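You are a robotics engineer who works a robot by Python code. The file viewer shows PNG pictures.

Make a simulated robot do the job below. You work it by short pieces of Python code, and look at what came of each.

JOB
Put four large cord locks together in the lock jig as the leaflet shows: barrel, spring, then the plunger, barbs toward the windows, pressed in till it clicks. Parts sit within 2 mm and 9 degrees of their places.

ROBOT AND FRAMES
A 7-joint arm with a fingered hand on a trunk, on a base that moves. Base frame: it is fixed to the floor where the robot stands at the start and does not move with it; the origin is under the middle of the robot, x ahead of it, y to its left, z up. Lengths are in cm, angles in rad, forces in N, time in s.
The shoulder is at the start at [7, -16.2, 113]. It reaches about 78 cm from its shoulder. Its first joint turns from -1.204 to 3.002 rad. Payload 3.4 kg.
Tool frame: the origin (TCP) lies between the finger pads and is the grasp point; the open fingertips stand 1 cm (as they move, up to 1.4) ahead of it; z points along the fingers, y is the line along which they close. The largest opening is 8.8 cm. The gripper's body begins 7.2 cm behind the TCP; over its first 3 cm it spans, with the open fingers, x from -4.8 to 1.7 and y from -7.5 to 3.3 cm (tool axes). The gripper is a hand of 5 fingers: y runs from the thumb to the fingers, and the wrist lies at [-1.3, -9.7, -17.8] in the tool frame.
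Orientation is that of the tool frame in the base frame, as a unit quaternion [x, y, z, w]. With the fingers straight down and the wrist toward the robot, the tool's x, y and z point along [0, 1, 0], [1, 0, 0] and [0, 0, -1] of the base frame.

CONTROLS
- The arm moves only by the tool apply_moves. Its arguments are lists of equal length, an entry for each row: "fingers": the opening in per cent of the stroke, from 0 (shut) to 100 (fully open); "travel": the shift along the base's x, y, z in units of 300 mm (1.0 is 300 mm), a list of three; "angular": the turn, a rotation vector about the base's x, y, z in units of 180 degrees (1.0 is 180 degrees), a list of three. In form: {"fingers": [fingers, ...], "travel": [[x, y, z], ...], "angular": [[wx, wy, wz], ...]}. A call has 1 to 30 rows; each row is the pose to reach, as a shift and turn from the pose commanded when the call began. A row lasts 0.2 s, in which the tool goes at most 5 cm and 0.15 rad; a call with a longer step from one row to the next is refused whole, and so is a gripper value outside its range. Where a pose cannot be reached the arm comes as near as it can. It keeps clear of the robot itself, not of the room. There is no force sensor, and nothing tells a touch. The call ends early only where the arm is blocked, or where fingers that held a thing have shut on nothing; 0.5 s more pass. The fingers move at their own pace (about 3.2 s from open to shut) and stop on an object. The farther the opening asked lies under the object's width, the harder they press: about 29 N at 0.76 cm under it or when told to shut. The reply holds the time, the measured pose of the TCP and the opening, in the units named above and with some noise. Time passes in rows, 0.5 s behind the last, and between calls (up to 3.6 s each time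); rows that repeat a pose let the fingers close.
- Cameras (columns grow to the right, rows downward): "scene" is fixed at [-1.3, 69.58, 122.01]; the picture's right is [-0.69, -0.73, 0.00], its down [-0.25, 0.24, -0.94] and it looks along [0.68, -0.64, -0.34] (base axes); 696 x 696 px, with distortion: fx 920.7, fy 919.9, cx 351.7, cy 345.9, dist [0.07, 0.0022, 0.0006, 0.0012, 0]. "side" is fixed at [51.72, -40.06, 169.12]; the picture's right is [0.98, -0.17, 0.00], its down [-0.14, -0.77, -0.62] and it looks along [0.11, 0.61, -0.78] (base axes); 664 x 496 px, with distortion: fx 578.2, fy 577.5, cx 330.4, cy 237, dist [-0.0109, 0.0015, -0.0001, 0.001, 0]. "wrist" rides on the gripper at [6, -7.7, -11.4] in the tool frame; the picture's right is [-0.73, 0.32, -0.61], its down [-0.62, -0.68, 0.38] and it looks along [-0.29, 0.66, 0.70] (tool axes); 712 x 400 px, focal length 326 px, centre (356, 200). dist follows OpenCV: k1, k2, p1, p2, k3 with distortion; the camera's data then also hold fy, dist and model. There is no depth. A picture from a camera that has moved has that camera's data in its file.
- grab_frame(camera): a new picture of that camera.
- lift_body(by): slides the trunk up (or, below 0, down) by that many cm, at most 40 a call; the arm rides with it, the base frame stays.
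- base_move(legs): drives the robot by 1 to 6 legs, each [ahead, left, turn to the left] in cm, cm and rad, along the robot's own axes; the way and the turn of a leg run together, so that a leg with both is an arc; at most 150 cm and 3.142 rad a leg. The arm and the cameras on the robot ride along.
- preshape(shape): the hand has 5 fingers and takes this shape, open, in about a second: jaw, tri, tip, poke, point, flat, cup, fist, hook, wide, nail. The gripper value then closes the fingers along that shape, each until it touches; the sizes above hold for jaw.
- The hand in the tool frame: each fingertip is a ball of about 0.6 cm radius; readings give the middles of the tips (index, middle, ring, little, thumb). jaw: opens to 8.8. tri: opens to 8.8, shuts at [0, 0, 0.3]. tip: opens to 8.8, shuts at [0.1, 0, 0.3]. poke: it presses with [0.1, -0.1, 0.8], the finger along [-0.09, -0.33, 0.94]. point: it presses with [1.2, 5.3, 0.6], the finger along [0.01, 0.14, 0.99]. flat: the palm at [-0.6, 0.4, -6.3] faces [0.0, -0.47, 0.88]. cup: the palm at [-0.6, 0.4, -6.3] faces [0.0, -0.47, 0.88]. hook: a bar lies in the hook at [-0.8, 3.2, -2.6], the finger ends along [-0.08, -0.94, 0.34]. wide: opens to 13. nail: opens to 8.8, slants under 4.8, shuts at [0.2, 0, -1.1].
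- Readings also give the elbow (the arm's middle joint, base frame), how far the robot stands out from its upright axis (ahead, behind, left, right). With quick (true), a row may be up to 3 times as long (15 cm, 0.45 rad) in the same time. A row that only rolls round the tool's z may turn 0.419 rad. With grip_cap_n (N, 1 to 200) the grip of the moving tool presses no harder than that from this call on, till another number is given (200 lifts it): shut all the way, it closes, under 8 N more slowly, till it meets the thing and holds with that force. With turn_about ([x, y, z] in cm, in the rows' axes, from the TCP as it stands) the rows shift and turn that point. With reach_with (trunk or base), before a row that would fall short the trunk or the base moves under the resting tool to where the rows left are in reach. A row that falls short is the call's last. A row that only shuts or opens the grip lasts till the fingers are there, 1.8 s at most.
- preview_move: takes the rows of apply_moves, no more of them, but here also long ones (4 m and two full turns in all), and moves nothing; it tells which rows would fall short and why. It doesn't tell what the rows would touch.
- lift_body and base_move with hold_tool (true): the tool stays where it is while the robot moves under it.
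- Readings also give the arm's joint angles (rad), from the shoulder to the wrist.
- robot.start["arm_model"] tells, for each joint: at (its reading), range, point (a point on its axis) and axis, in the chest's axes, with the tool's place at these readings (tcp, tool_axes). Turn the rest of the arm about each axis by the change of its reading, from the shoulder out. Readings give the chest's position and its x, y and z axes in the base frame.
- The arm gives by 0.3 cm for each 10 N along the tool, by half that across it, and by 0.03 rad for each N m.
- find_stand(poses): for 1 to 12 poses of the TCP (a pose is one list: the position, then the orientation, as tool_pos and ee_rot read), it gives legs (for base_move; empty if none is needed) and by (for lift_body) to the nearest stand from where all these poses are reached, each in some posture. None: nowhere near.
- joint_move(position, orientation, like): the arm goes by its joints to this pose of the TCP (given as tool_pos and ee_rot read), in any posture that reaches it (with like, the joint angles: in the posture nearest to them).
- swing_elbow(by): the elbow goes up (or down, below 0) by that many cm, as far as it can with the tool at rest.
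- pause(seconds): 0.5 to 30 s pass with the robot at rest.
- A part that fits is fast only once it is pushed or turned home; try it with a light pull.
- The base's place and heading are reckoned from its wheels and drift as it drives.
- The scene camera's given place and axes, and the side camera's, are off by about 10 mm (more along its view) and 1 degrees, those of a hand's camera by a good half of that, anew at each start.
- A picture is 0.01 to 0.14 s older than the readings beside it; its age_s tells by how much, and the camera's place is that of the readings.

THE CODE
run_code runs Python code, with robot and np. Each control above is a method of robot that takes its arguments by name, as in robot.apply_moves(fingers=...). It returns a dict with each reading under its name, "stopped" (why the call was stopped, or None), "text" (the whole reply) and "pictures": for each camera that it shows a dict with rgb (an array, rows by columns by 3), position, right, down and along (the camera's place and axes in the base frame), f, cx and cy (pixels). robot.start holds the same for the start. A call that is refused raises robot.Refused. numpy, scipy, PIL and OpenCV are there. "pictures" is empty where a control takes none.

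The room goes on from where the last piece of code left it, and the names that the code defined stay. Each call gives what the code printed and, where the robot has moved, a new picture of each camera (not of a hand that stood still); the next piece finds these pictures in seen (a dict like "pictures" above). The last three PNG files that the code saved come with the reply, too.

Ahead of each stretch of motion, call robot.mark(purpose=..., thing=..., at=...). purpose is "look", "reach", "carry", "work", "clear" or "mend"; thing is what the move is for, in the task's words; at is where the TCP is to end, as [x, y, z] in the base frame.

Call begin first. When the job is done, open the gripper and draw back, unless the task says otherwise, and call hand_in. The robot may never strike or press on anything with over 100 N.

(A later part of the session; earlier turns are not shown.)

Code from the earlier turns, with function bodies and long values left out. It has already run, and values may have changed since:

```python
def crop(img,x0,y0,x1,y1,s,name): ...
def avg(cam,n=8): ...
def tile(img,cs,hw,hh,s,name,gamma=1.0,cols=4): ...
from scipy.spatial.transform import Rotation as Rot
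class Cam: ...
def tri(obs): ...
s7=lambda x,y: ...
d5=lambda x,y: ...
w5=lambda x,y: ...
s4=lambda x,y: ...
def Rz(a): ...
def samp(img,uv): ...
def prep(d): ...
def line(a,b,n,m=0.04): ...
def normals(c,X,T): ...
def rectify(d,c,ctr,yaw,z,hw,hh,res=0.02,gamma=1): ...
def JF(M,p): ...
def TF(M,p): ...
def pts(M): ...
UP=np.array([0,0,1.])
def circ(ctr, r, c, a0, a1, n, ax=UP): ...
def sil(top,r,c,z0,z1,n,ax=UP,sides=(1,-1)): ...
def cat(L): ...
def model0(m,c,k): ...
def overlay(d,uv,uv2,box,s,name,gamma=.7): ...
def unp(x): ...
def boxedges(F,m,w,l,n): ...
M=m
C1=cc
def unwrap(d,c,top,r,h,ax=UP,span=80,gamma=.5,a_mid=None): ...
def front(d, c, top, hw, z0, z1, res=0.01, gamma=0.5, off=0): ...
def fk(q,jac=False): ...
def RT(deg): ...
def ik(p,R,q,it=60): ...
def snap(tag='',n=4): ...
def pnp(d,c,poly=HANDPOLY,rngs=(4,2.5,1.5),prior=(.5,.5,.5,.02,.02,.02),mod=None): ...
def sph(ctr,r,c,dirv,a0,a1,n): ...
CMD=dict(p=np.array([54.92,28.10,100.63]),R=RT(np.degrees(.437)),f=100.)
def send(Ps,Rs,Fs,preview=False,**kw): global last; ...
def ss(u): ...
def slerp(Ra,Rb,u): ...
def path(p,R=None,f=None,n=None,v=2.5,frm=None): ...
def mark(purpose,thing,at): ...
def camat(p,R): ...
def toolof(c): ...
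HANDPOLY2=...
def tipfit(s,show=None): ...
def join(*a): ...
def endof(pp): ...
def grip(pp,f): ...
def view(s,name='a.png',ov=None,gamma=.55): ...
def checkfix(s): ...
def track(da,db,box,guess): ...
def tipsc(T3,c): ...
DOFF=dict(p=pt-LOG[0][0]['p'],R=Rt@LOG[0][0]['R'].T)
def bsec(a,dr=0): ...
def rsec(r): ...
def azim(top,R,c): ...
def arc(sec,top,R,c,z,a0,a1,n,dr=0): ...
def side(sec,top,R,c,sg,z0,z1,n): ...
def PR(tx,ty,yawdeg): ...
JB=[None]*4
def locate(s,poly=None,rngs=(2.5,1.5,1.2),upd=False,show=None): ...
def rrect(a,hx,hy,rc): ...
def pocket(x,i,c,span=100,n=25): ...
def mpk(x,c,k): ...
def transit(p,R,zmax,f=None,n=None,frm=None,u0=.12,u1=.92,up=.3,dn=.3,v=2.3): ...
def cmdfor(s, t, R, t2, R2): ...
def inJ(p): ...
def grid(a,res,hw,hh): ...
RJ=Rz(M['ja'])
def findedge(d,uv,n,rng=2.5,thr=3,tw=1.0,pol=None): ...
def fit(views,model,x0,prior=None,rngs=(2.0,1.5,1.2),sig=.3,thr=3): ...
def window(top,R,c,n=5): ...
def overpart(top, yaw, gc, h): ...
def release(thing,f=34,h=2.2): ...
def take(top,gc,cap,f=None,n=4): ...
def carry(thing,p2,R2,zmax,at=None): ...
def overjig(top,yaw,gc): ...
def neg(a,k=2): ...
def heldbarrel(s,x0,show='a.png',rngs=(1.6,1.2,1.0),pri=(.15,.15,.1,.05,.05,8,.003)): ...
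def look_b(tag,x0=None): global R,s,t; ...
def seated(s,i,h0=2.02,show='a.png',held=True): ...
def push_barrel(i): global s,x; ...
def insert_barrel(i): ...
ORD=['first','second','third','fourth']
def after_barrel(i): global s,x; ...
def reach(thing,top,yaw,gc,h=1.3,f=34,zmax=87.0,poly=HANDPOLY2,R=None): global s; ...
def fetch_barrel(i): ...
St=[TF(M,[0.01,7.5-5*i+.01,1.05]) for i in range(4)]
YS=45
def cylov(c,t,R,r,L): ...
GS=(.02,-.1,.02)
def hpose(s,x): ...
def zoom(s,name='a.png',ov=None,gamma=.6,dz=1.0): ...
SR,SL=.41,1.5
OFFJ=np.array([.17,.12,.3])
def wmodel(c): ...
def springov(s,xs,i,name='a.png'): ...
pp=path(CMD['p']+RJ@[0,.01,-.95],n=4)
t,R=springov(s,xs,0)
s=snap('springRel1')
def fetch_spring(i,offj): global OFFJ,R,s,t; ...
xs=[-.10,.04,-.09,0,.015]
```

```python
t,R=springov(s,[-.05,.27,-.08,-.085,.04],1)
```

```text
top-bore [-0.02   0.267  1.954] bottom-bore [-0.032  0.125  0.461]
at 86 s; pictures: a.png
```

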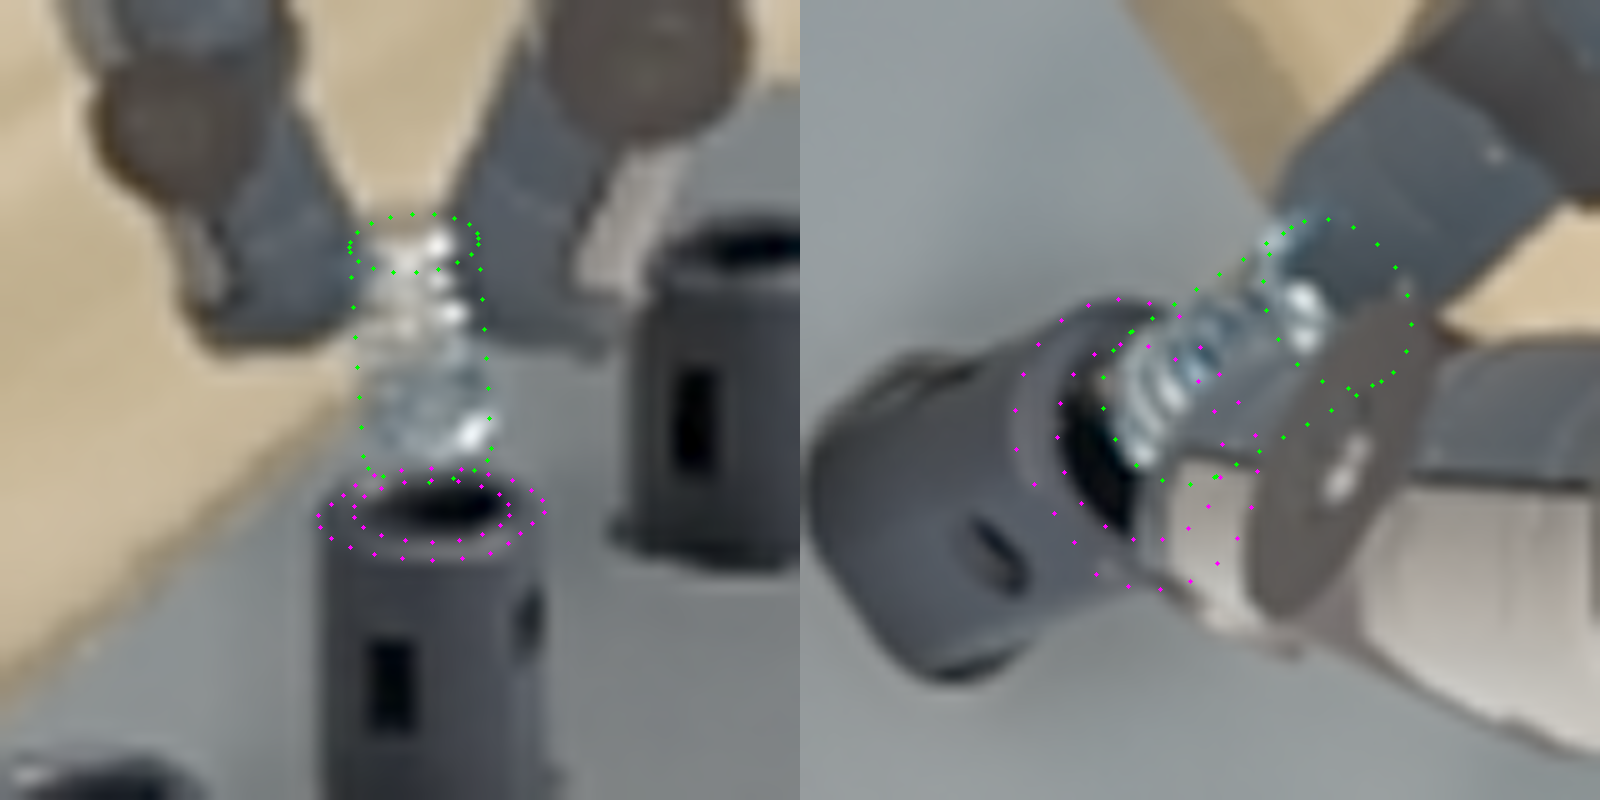

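```python
def upright(R): 
    a=np.cross(R[:,2],UP); return Rot.from_rotvec(a/np.linalg.norm(a)*np.arcsin(np.linalg.norm(a))).as_matrix()@R
def put_spring(i,xs):
    global s
    t,R=hpose(s,xs)
    if np.arccos(R[2,2])>.04: p2,R2=cmdfor(s,t,R,JB[i]+[0,0,SL+.15],upright(R)); pp=path(p2,R2,n=3)
    else: b=t-.8*SL*R[:,2]; e=JB[i]+[0,0,.2*SL+.15]-b; pp=path(CMD['p']+e,n=1)
    pp=join(pp,path(pp[0][-1]-[0,0,.72],n=3,frm=endof(pp))); mark('carry',ORD[i]+' spring',pp[0][-1]); send(*pp)
    s=snap('springIn%d'%i); locate(s,upd=True,rngs=(4,2.5,1.5,1.2)); springov(s,xs,i)
put_spring(1,[-.06,.26,-.08,-.09,.04])
```

```text
t 87.7 rows 6 pos [65.74, 13.16, 85.14] err [-0.107 -0.048  0.085] rot err [-0.002  0.     0.001] gap 0.0 tips [0.11, 0.73, 0.42] [-0.02, -0.88, 0.25] stopped None
pnp n 218 med 0.105 x [-0.061 -0.02   0.02   0.002 -0.003  0.003] sd [0.014 0.016 0.011 0.001 0.001 0.   ]
model-measured [0.277 0.148 0.224]  model-cmd [0.17  0.1   0.309] [-0.004 -0.004 -0.004]
top-bore [ 0.006 -0.004  0.913] bottom-bore [ 0.008 -0.012 -0.587]
at 88 s; pictures: scene, wrist, side, a.png
```

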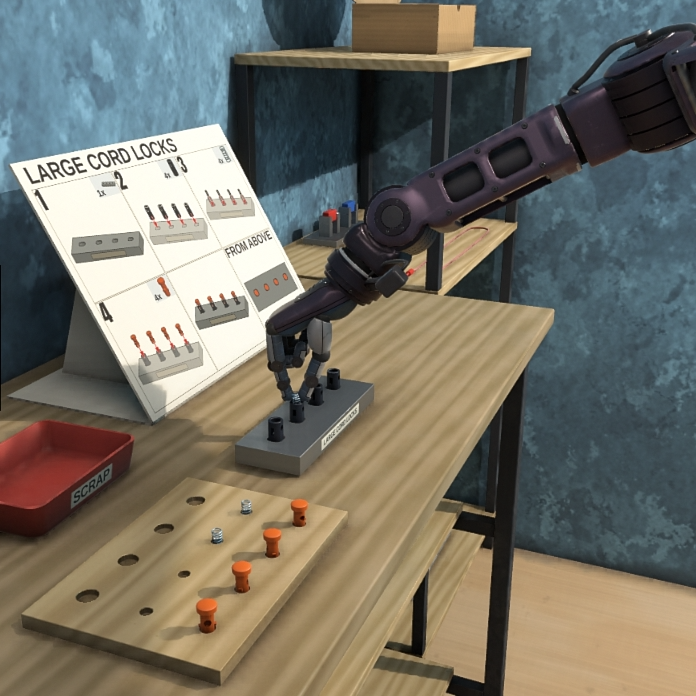

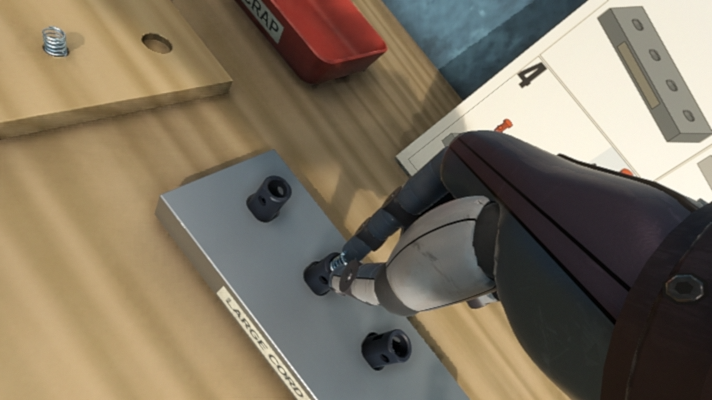

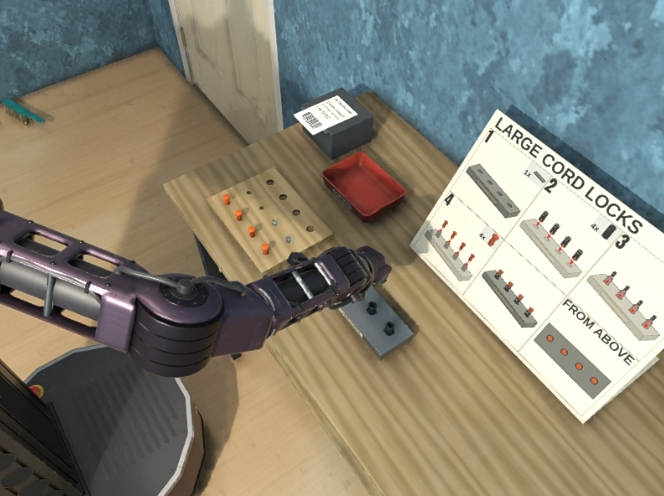

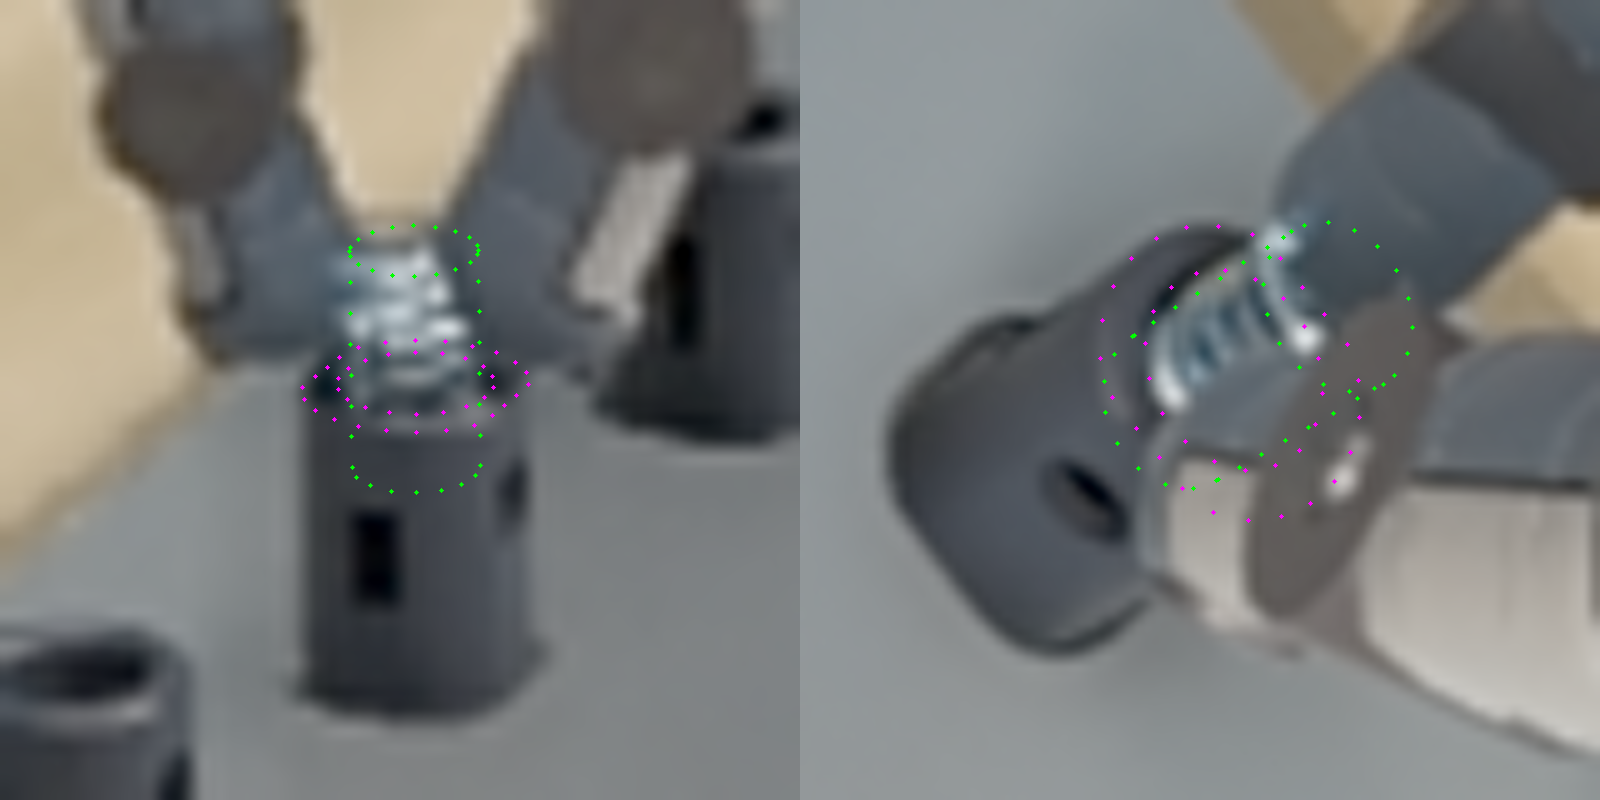

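```python
def drop_spring(i,f=28):
    global s
    release(ORD[i]+' spring',f,1.0)
    s=snap('springRel%d'%i); locate(s,HANDPOLY2,upd=True); zoom(s,'a.png',dz=2.5,gamma=.5)
    u=s['c'].proj(JB[i]+[0,0,.5]).astype(int); u2=C1['S'].proj(JB[i]).astype(int)
    v=s['S']['f32'][u2[1]-0:u2[1]+1,u2[0]-2:u2[0]+3].mean(); print('bore brightness',v); assert v<40
def over_spring(i):
    reach(ORD[i]+' spring',St[i],YS,GS,h=1.6,f=28,zmax=86.3)
    zoom(s,'c.png',[(cylov(c,St[i],np.eye(3),SR,1.0),None) for c in (C1['S'],s['c'])],dz=2); tipfit(s)
St=[TF(M,[0.0,7.5-5*i+.01,1.0]) for i in range(4)]; GS=(-.01,-.1,.03); OFFT=np.array([.22,.15,.36])
drop_spring(1); over_spring(2)
```

```text
t 89.9 rows 4 pos [65.68, 13.16, 86.11] err [-0.167 -0.048  0.055] rot err [-0.004 -0.001 -0.002] gap 2.43 tips [0.03, 1.84, 0.31] [0.02, -1.87, 0.17] stopped None
pnp n 246 med 0.108 x [-0.032  0.038 -0.026  0.001 -0.     0.   ] sd [0.014 0.016 0.01  0.001 0.001 0.   ]
model-measured [0.295 0.107 0.235]  model-cmd [0.128 0.059 0.29 ] [-0.005 -0.004 -0.004]
bore brightness 8.15
t 92.4 rows 11 pos [53.47, 32.02, 83.68] err [-0.125 -0.004  0.079] rot err [-0.002  0.005 -0.003] gap 2.43 tips [0.03, 1.84, 0.31] [0.02, -1.87, 0.17] stopped None
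[1.304, 0.702, -1.881, 1.693, 0.641, -0.735, 1.141]
pnp n 201 med 0.099 x [-0.019 -0.001  0.046  0.004  0.003 -0.001] sd [0.012 0.01  0.003 0.    0.001 0.001]
model-measured [0.316 0.132 0.194]  model-cmd [0.19  0.128 0.273] [-0.002  0.004 -0.002]
top in tool [-0.018 -0.057  1.513]
tips [-0.097  0.048  0.074 -0.097  0.025  0.063  0.563  0.663] sd [0.013 0.019 0.022 0.021 0.03  0.017 0.011 0.03 ]
at 92 s; pictures: scene, wrist, side, a.png, b.png, c.png
```

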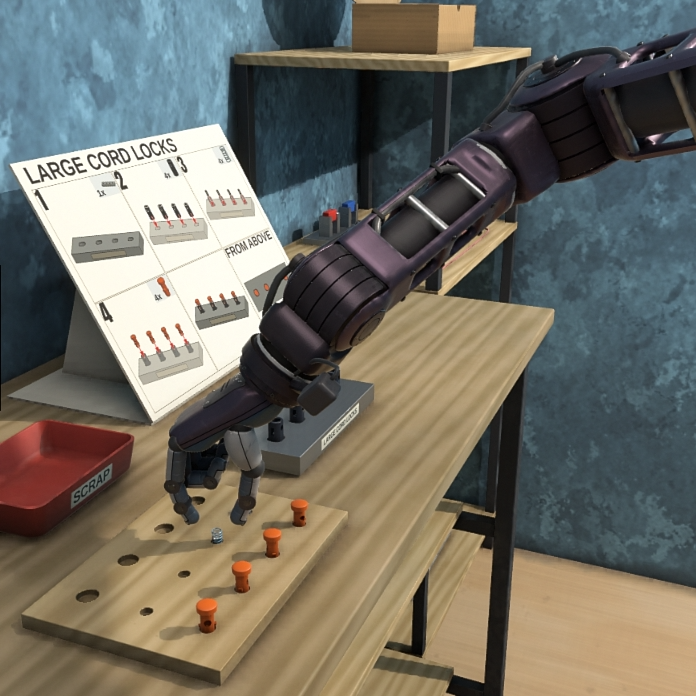

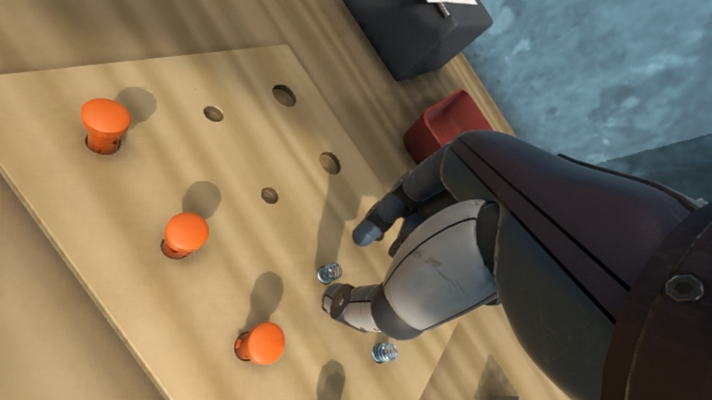

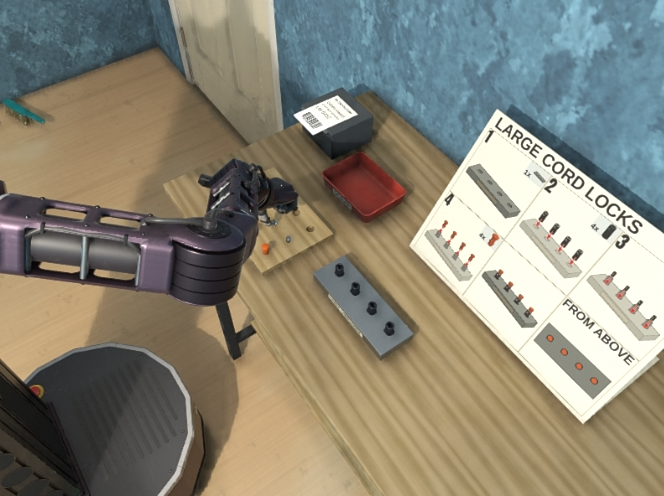

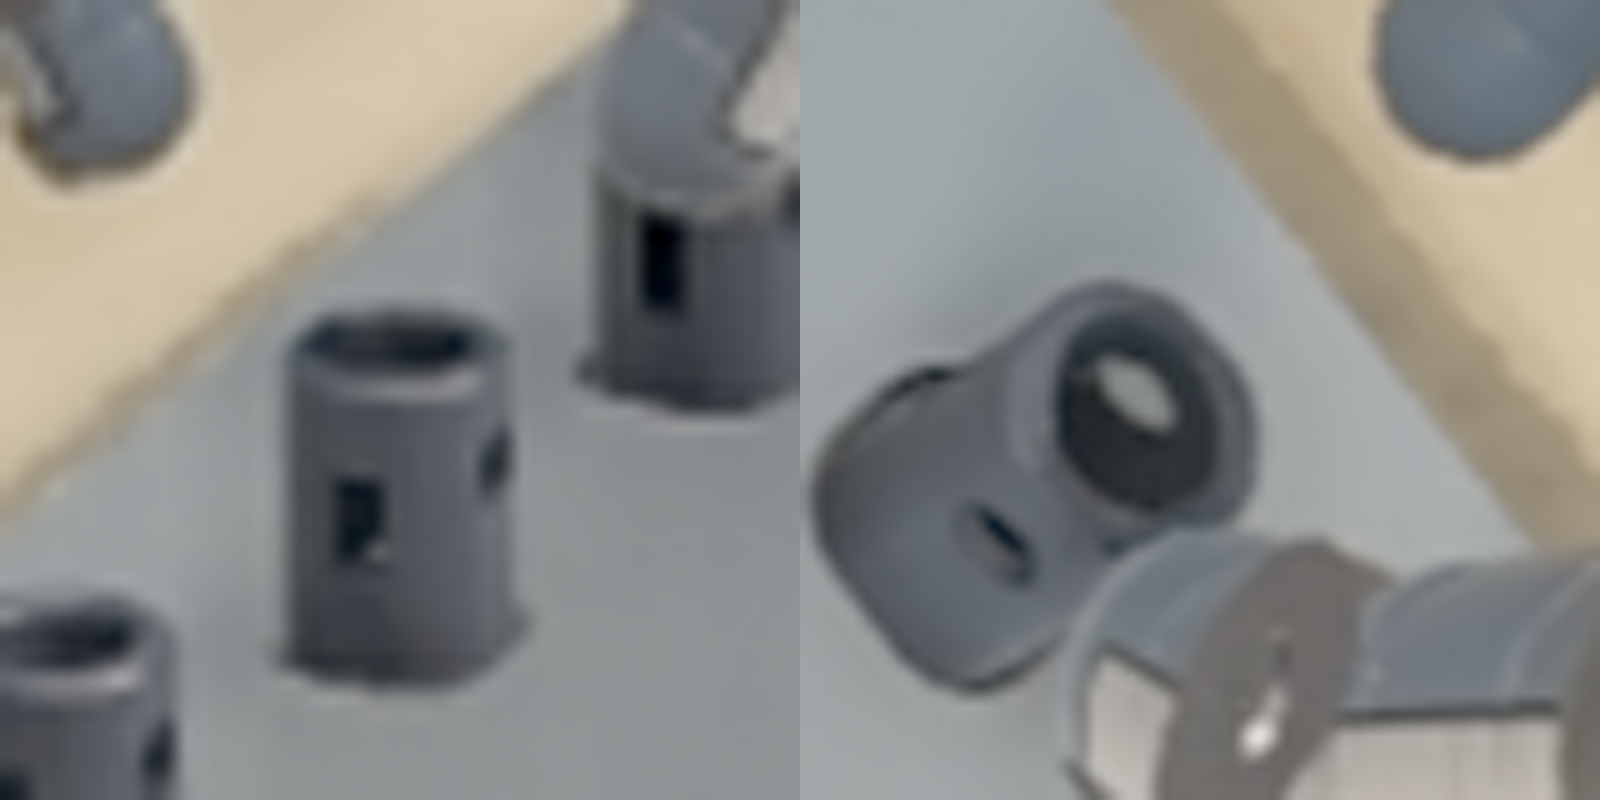

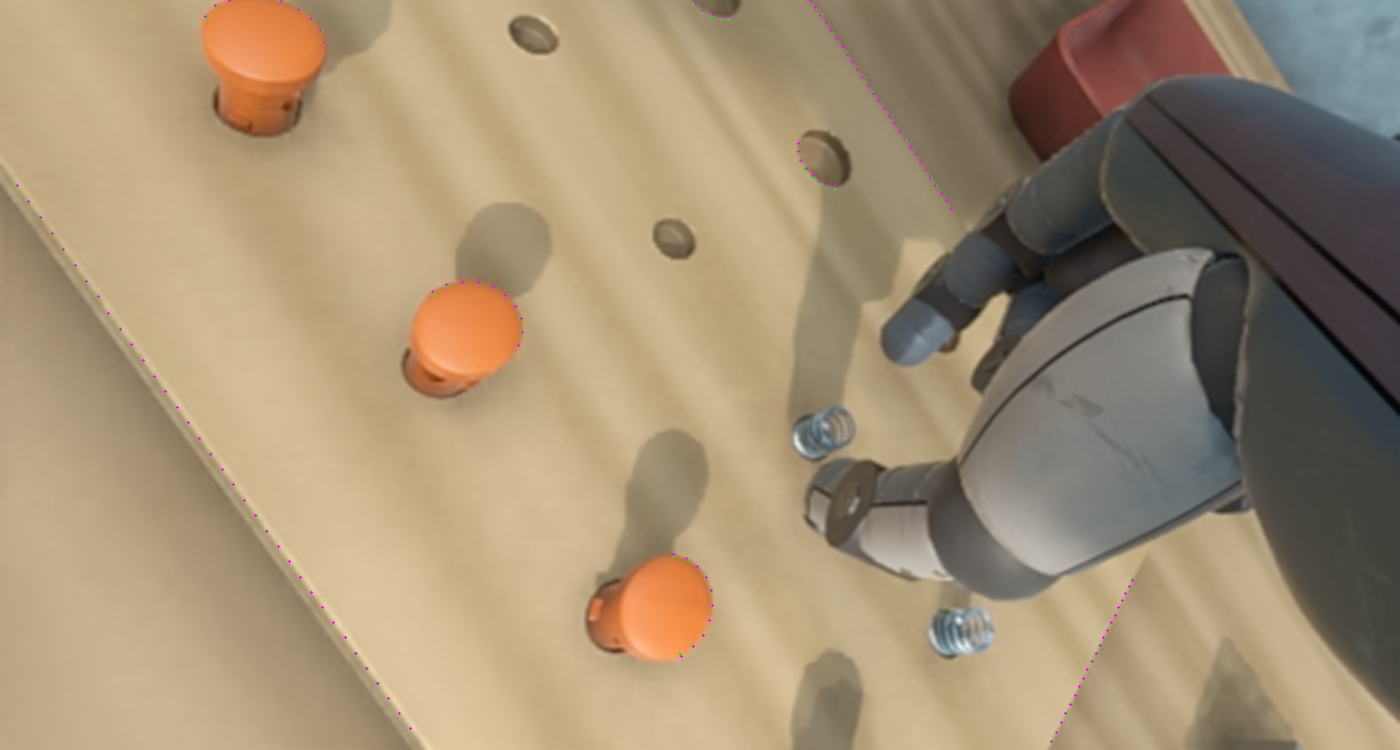

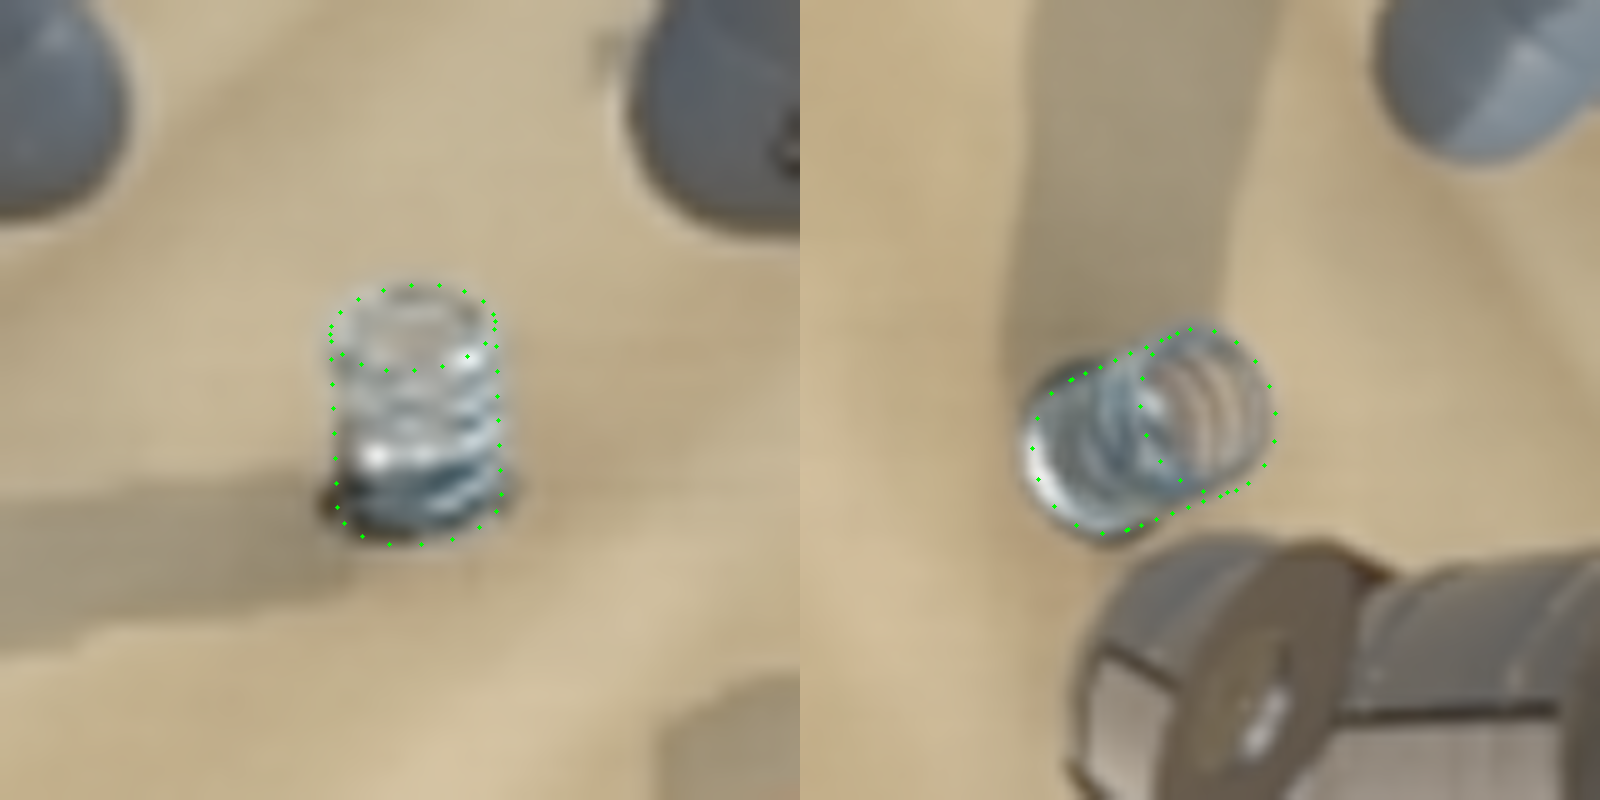

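```python
sS3=s
def bring_spring(i,offj,gc=(-.02,-.1,.03)):
    global s,t,R,OFFJ
    r=take(St[i],gc,4); tp=np.array(r['fingertips']); assert 1.42<tp[0,1]-tp[4,1]<2.1
    OFFJ=np.array(offj); p2=overjig(JB[i]+[0,0,.4],YS,[.03,-.12,1.57])
    carry(ORD[i]+' spring',p2,RT(YS),87.0,p2-[0,0,.95])
    DOFF.update(p=OFFJ,R=np.eye(3))
    s=snap('springH%d'%i); locate(s,upd=True,rngs=(4,2.5,1.5,1.2)); t,R=springov(s,xs,i); zoom(s,'b.png',dz=1.3)
bring_spring(2,[.15,.09,.32])
```

```text
t 95.2 rows 5 pos [53.48, 32.08, 82.21] err [-0.138  0.027  0.093] rot err [-0.003  0.003 -0.   ] gap 0.0 tips [0.13, 0.6, 0.43] [0.08, -1.02, 0.29] stopped None
t 99.3 rows 18 pos [67.6, 9.13, 86.06] err [-0.161  0.041  0.013] rot err [-0.003  0.003 -0.   ] gap 0.0 tips [0.13, 0.6, 0.43] [0.12, -1.0, 0.28] stopped None
pnp n 233 med 0.093 x [-0.064 -0.07   0.028  0.002 -0.001 -0.   ] sd [0.017 0.015 0.005 0.001 0.001 0.   ]
model-measured [0.29  0.105 0.275]  model-cmd [0.129 0.145 0.288] [-0.002 -0.    -0.002]
top-bore [0.019 0.076 1.848] bottom-bore [-0.003  0.066  0.349]
at 99 s; pictures: scene, wrist, side, a.png, b.png
```

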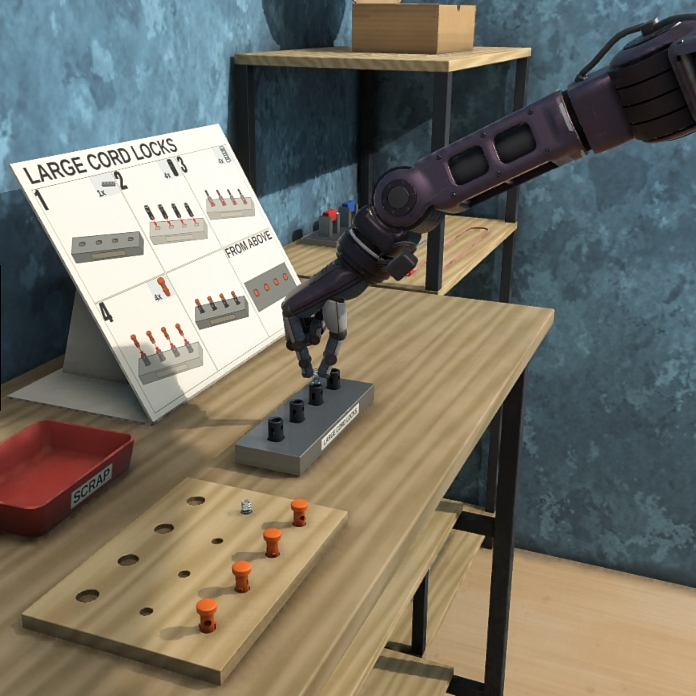

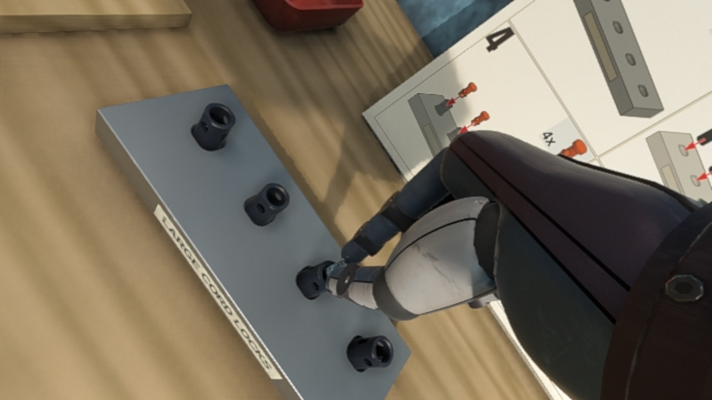

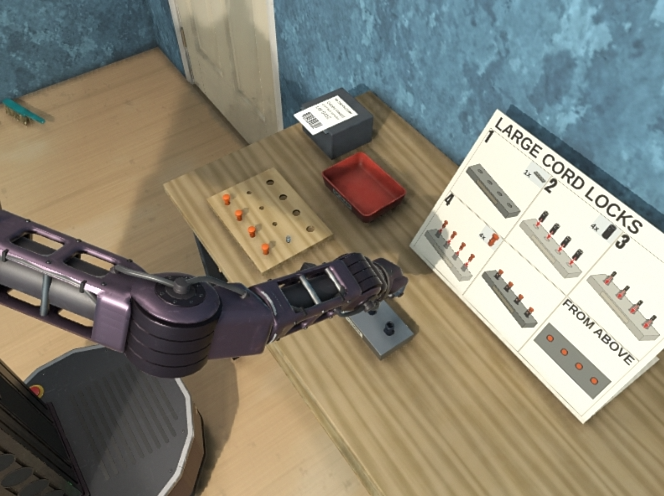

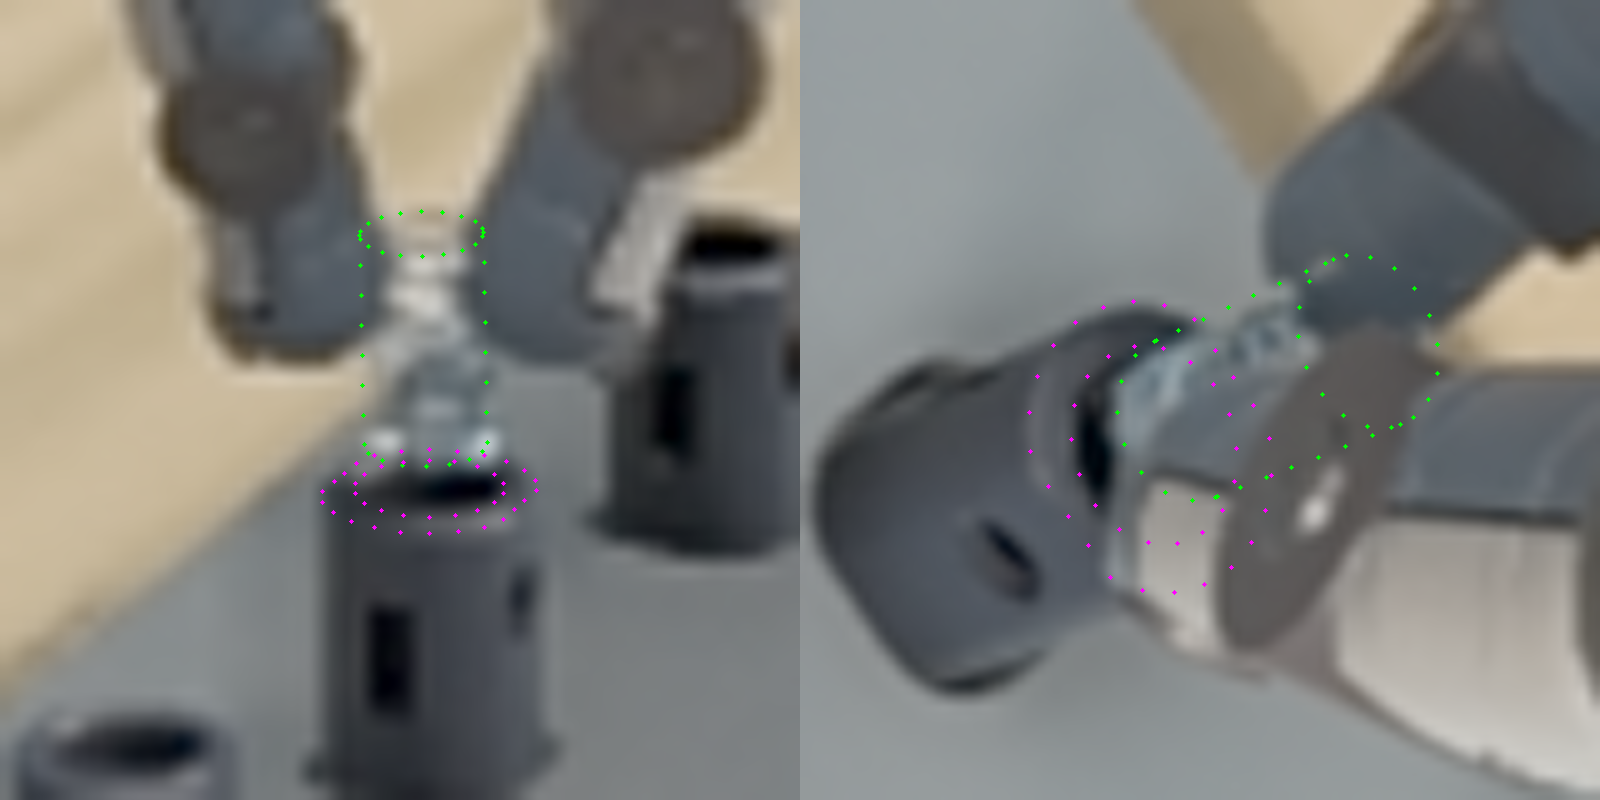

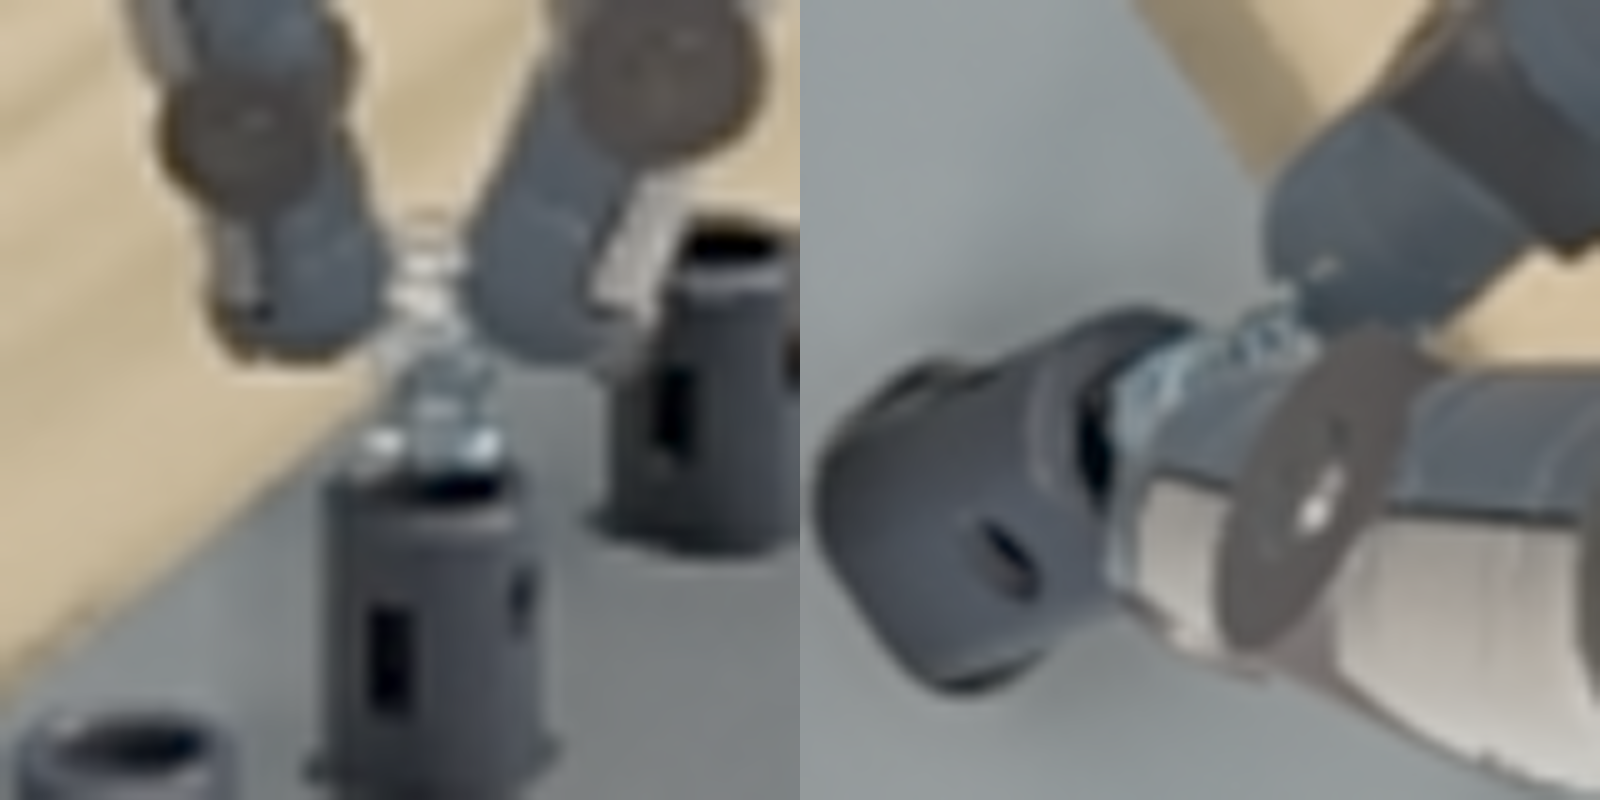

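```python
put_spring(2,[-.13,.055,-.09,0,.02])
```

```text
t 100.5 rows 4 pos [67.75, 8.97, 85.17] err [-0.074 -0.072  0.042] rot err [-0.003  0.003 -0.   ] gap 0.0 tips [0.13, 0.6, 0.43] [-0.09, -0.99, 0.31] stopped None
pnp n 197 med 0.078 x [ 0.056  0.037 -0.031  0.    -0.001  0.   ] sd [0.023 0.018 0.005 0.001 0.001 0.   ]
model-measured [0.236 0.147 0.299]  model-cmd [0.162 0.075 0.341] [-0.002 -0.001 -0.002]
top-bore [ 0.025 -0.068  0.982] bottom-bore [-0.003 -0.082 -0.518]
at 101 s; pictures: scene, wrist, side, a.png
```

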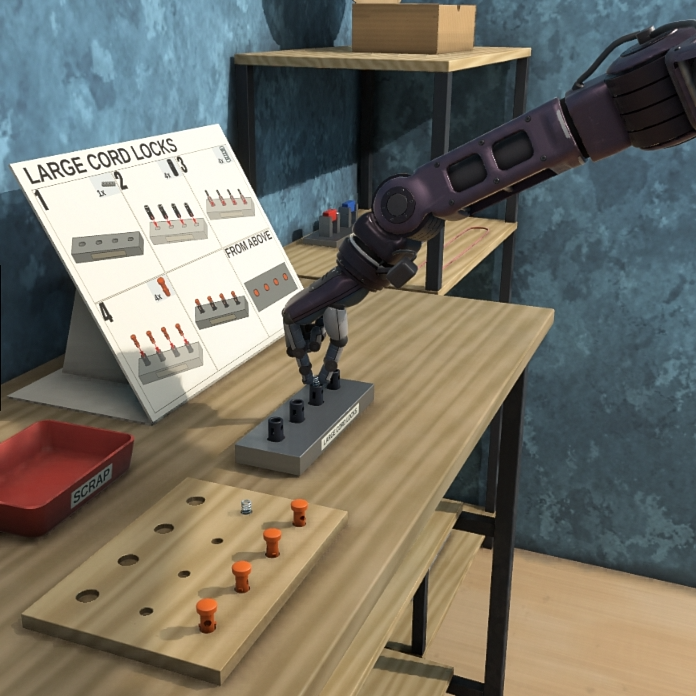

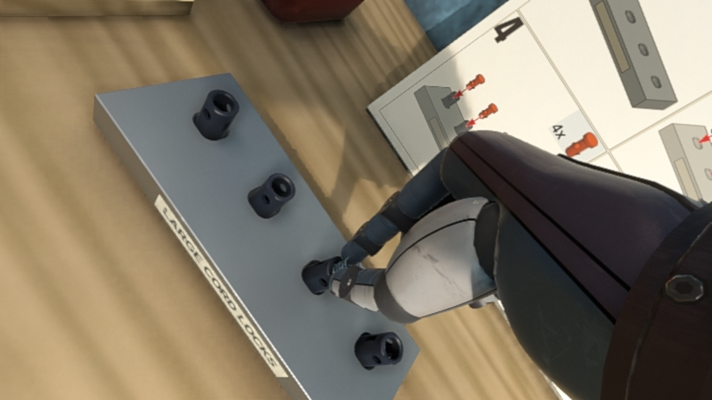

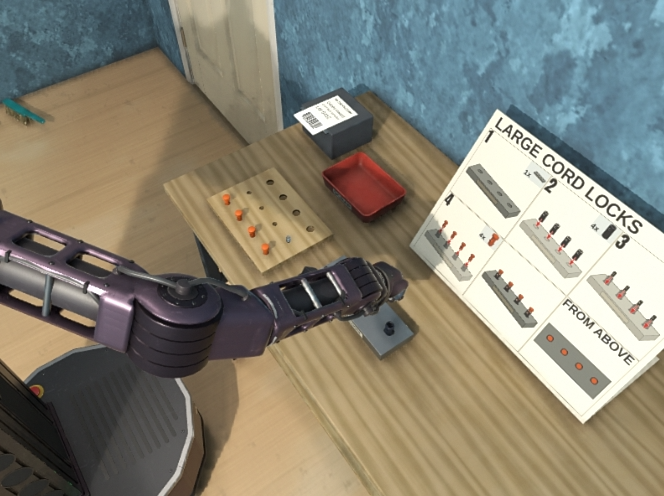

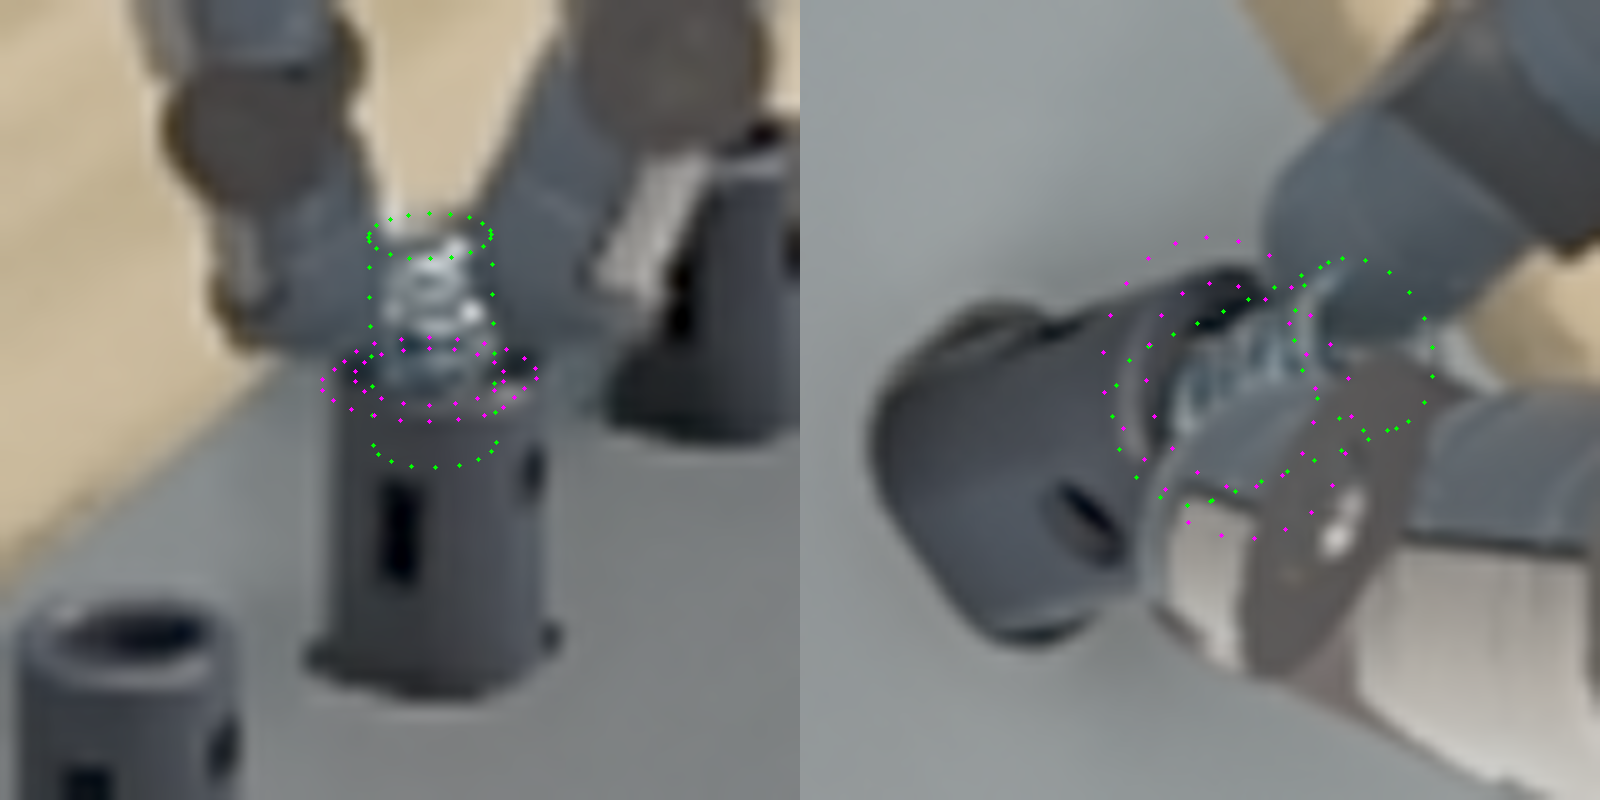

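```python
OFFT=np.array([.18,.12,.3])
drop_spring(2); over_spring(3)
```

```text
t 102.5 rows 4 pos [67.7, 8.96, 86.14] err [-0.124 -0.082  0.012] rot err [-0.003  0.003 -0.   ] gap 2.51 tips [0.07, 1.93, 0.29] [0.04, -1.9, 0.28] stopped None
pnp n 254 med 0.108 x [-0.03   0.075 -0.001  0.     0.002 -0.   ] sd [0.016 0.015 0.005 0.001 0.001 0.   ]
model-measured [0.24  0.102 0.265]  model-cmd [0.116 0.02  0.277] [-0.002  0.    -0.002]
bore brightness 7.016667
t 105.1 rows 11 pos [55.61, 27.58, 83.75] err [-0.108  0.072  0.089] rot err [-0.003  0.003 -0.   ] gap 2.51 tips [0.07, 1.93, 0.29] [0.04, -1.9, 0.28] stopped None
[1.326, 0.815, -1.908, 1.688, 0.696, -0.637, 1.038]
pnp n 208 med 0.168 x [ 0.099 -0.112 -0.015  0.002  0.003 -0.   ] sd [0.013 0.01  0.003 0.    0.001 0.   ]
model-measured [0.31  0.109 0.285]  model-cmd [0.203 0.181 0.374] [-0.001  0.004  0.   ]
top in tool [-0.04  -0.153  1.675]
tips [-0.126  0.014  0.083  0.081  0.034 -0.014  0.561  0.621] sd [0.012 0.017 0.02  0.023 0.038 0.019 0.01  0.035]
at 105 s; pictures: scene, wrist, side, a.png, b.png, c.png
```

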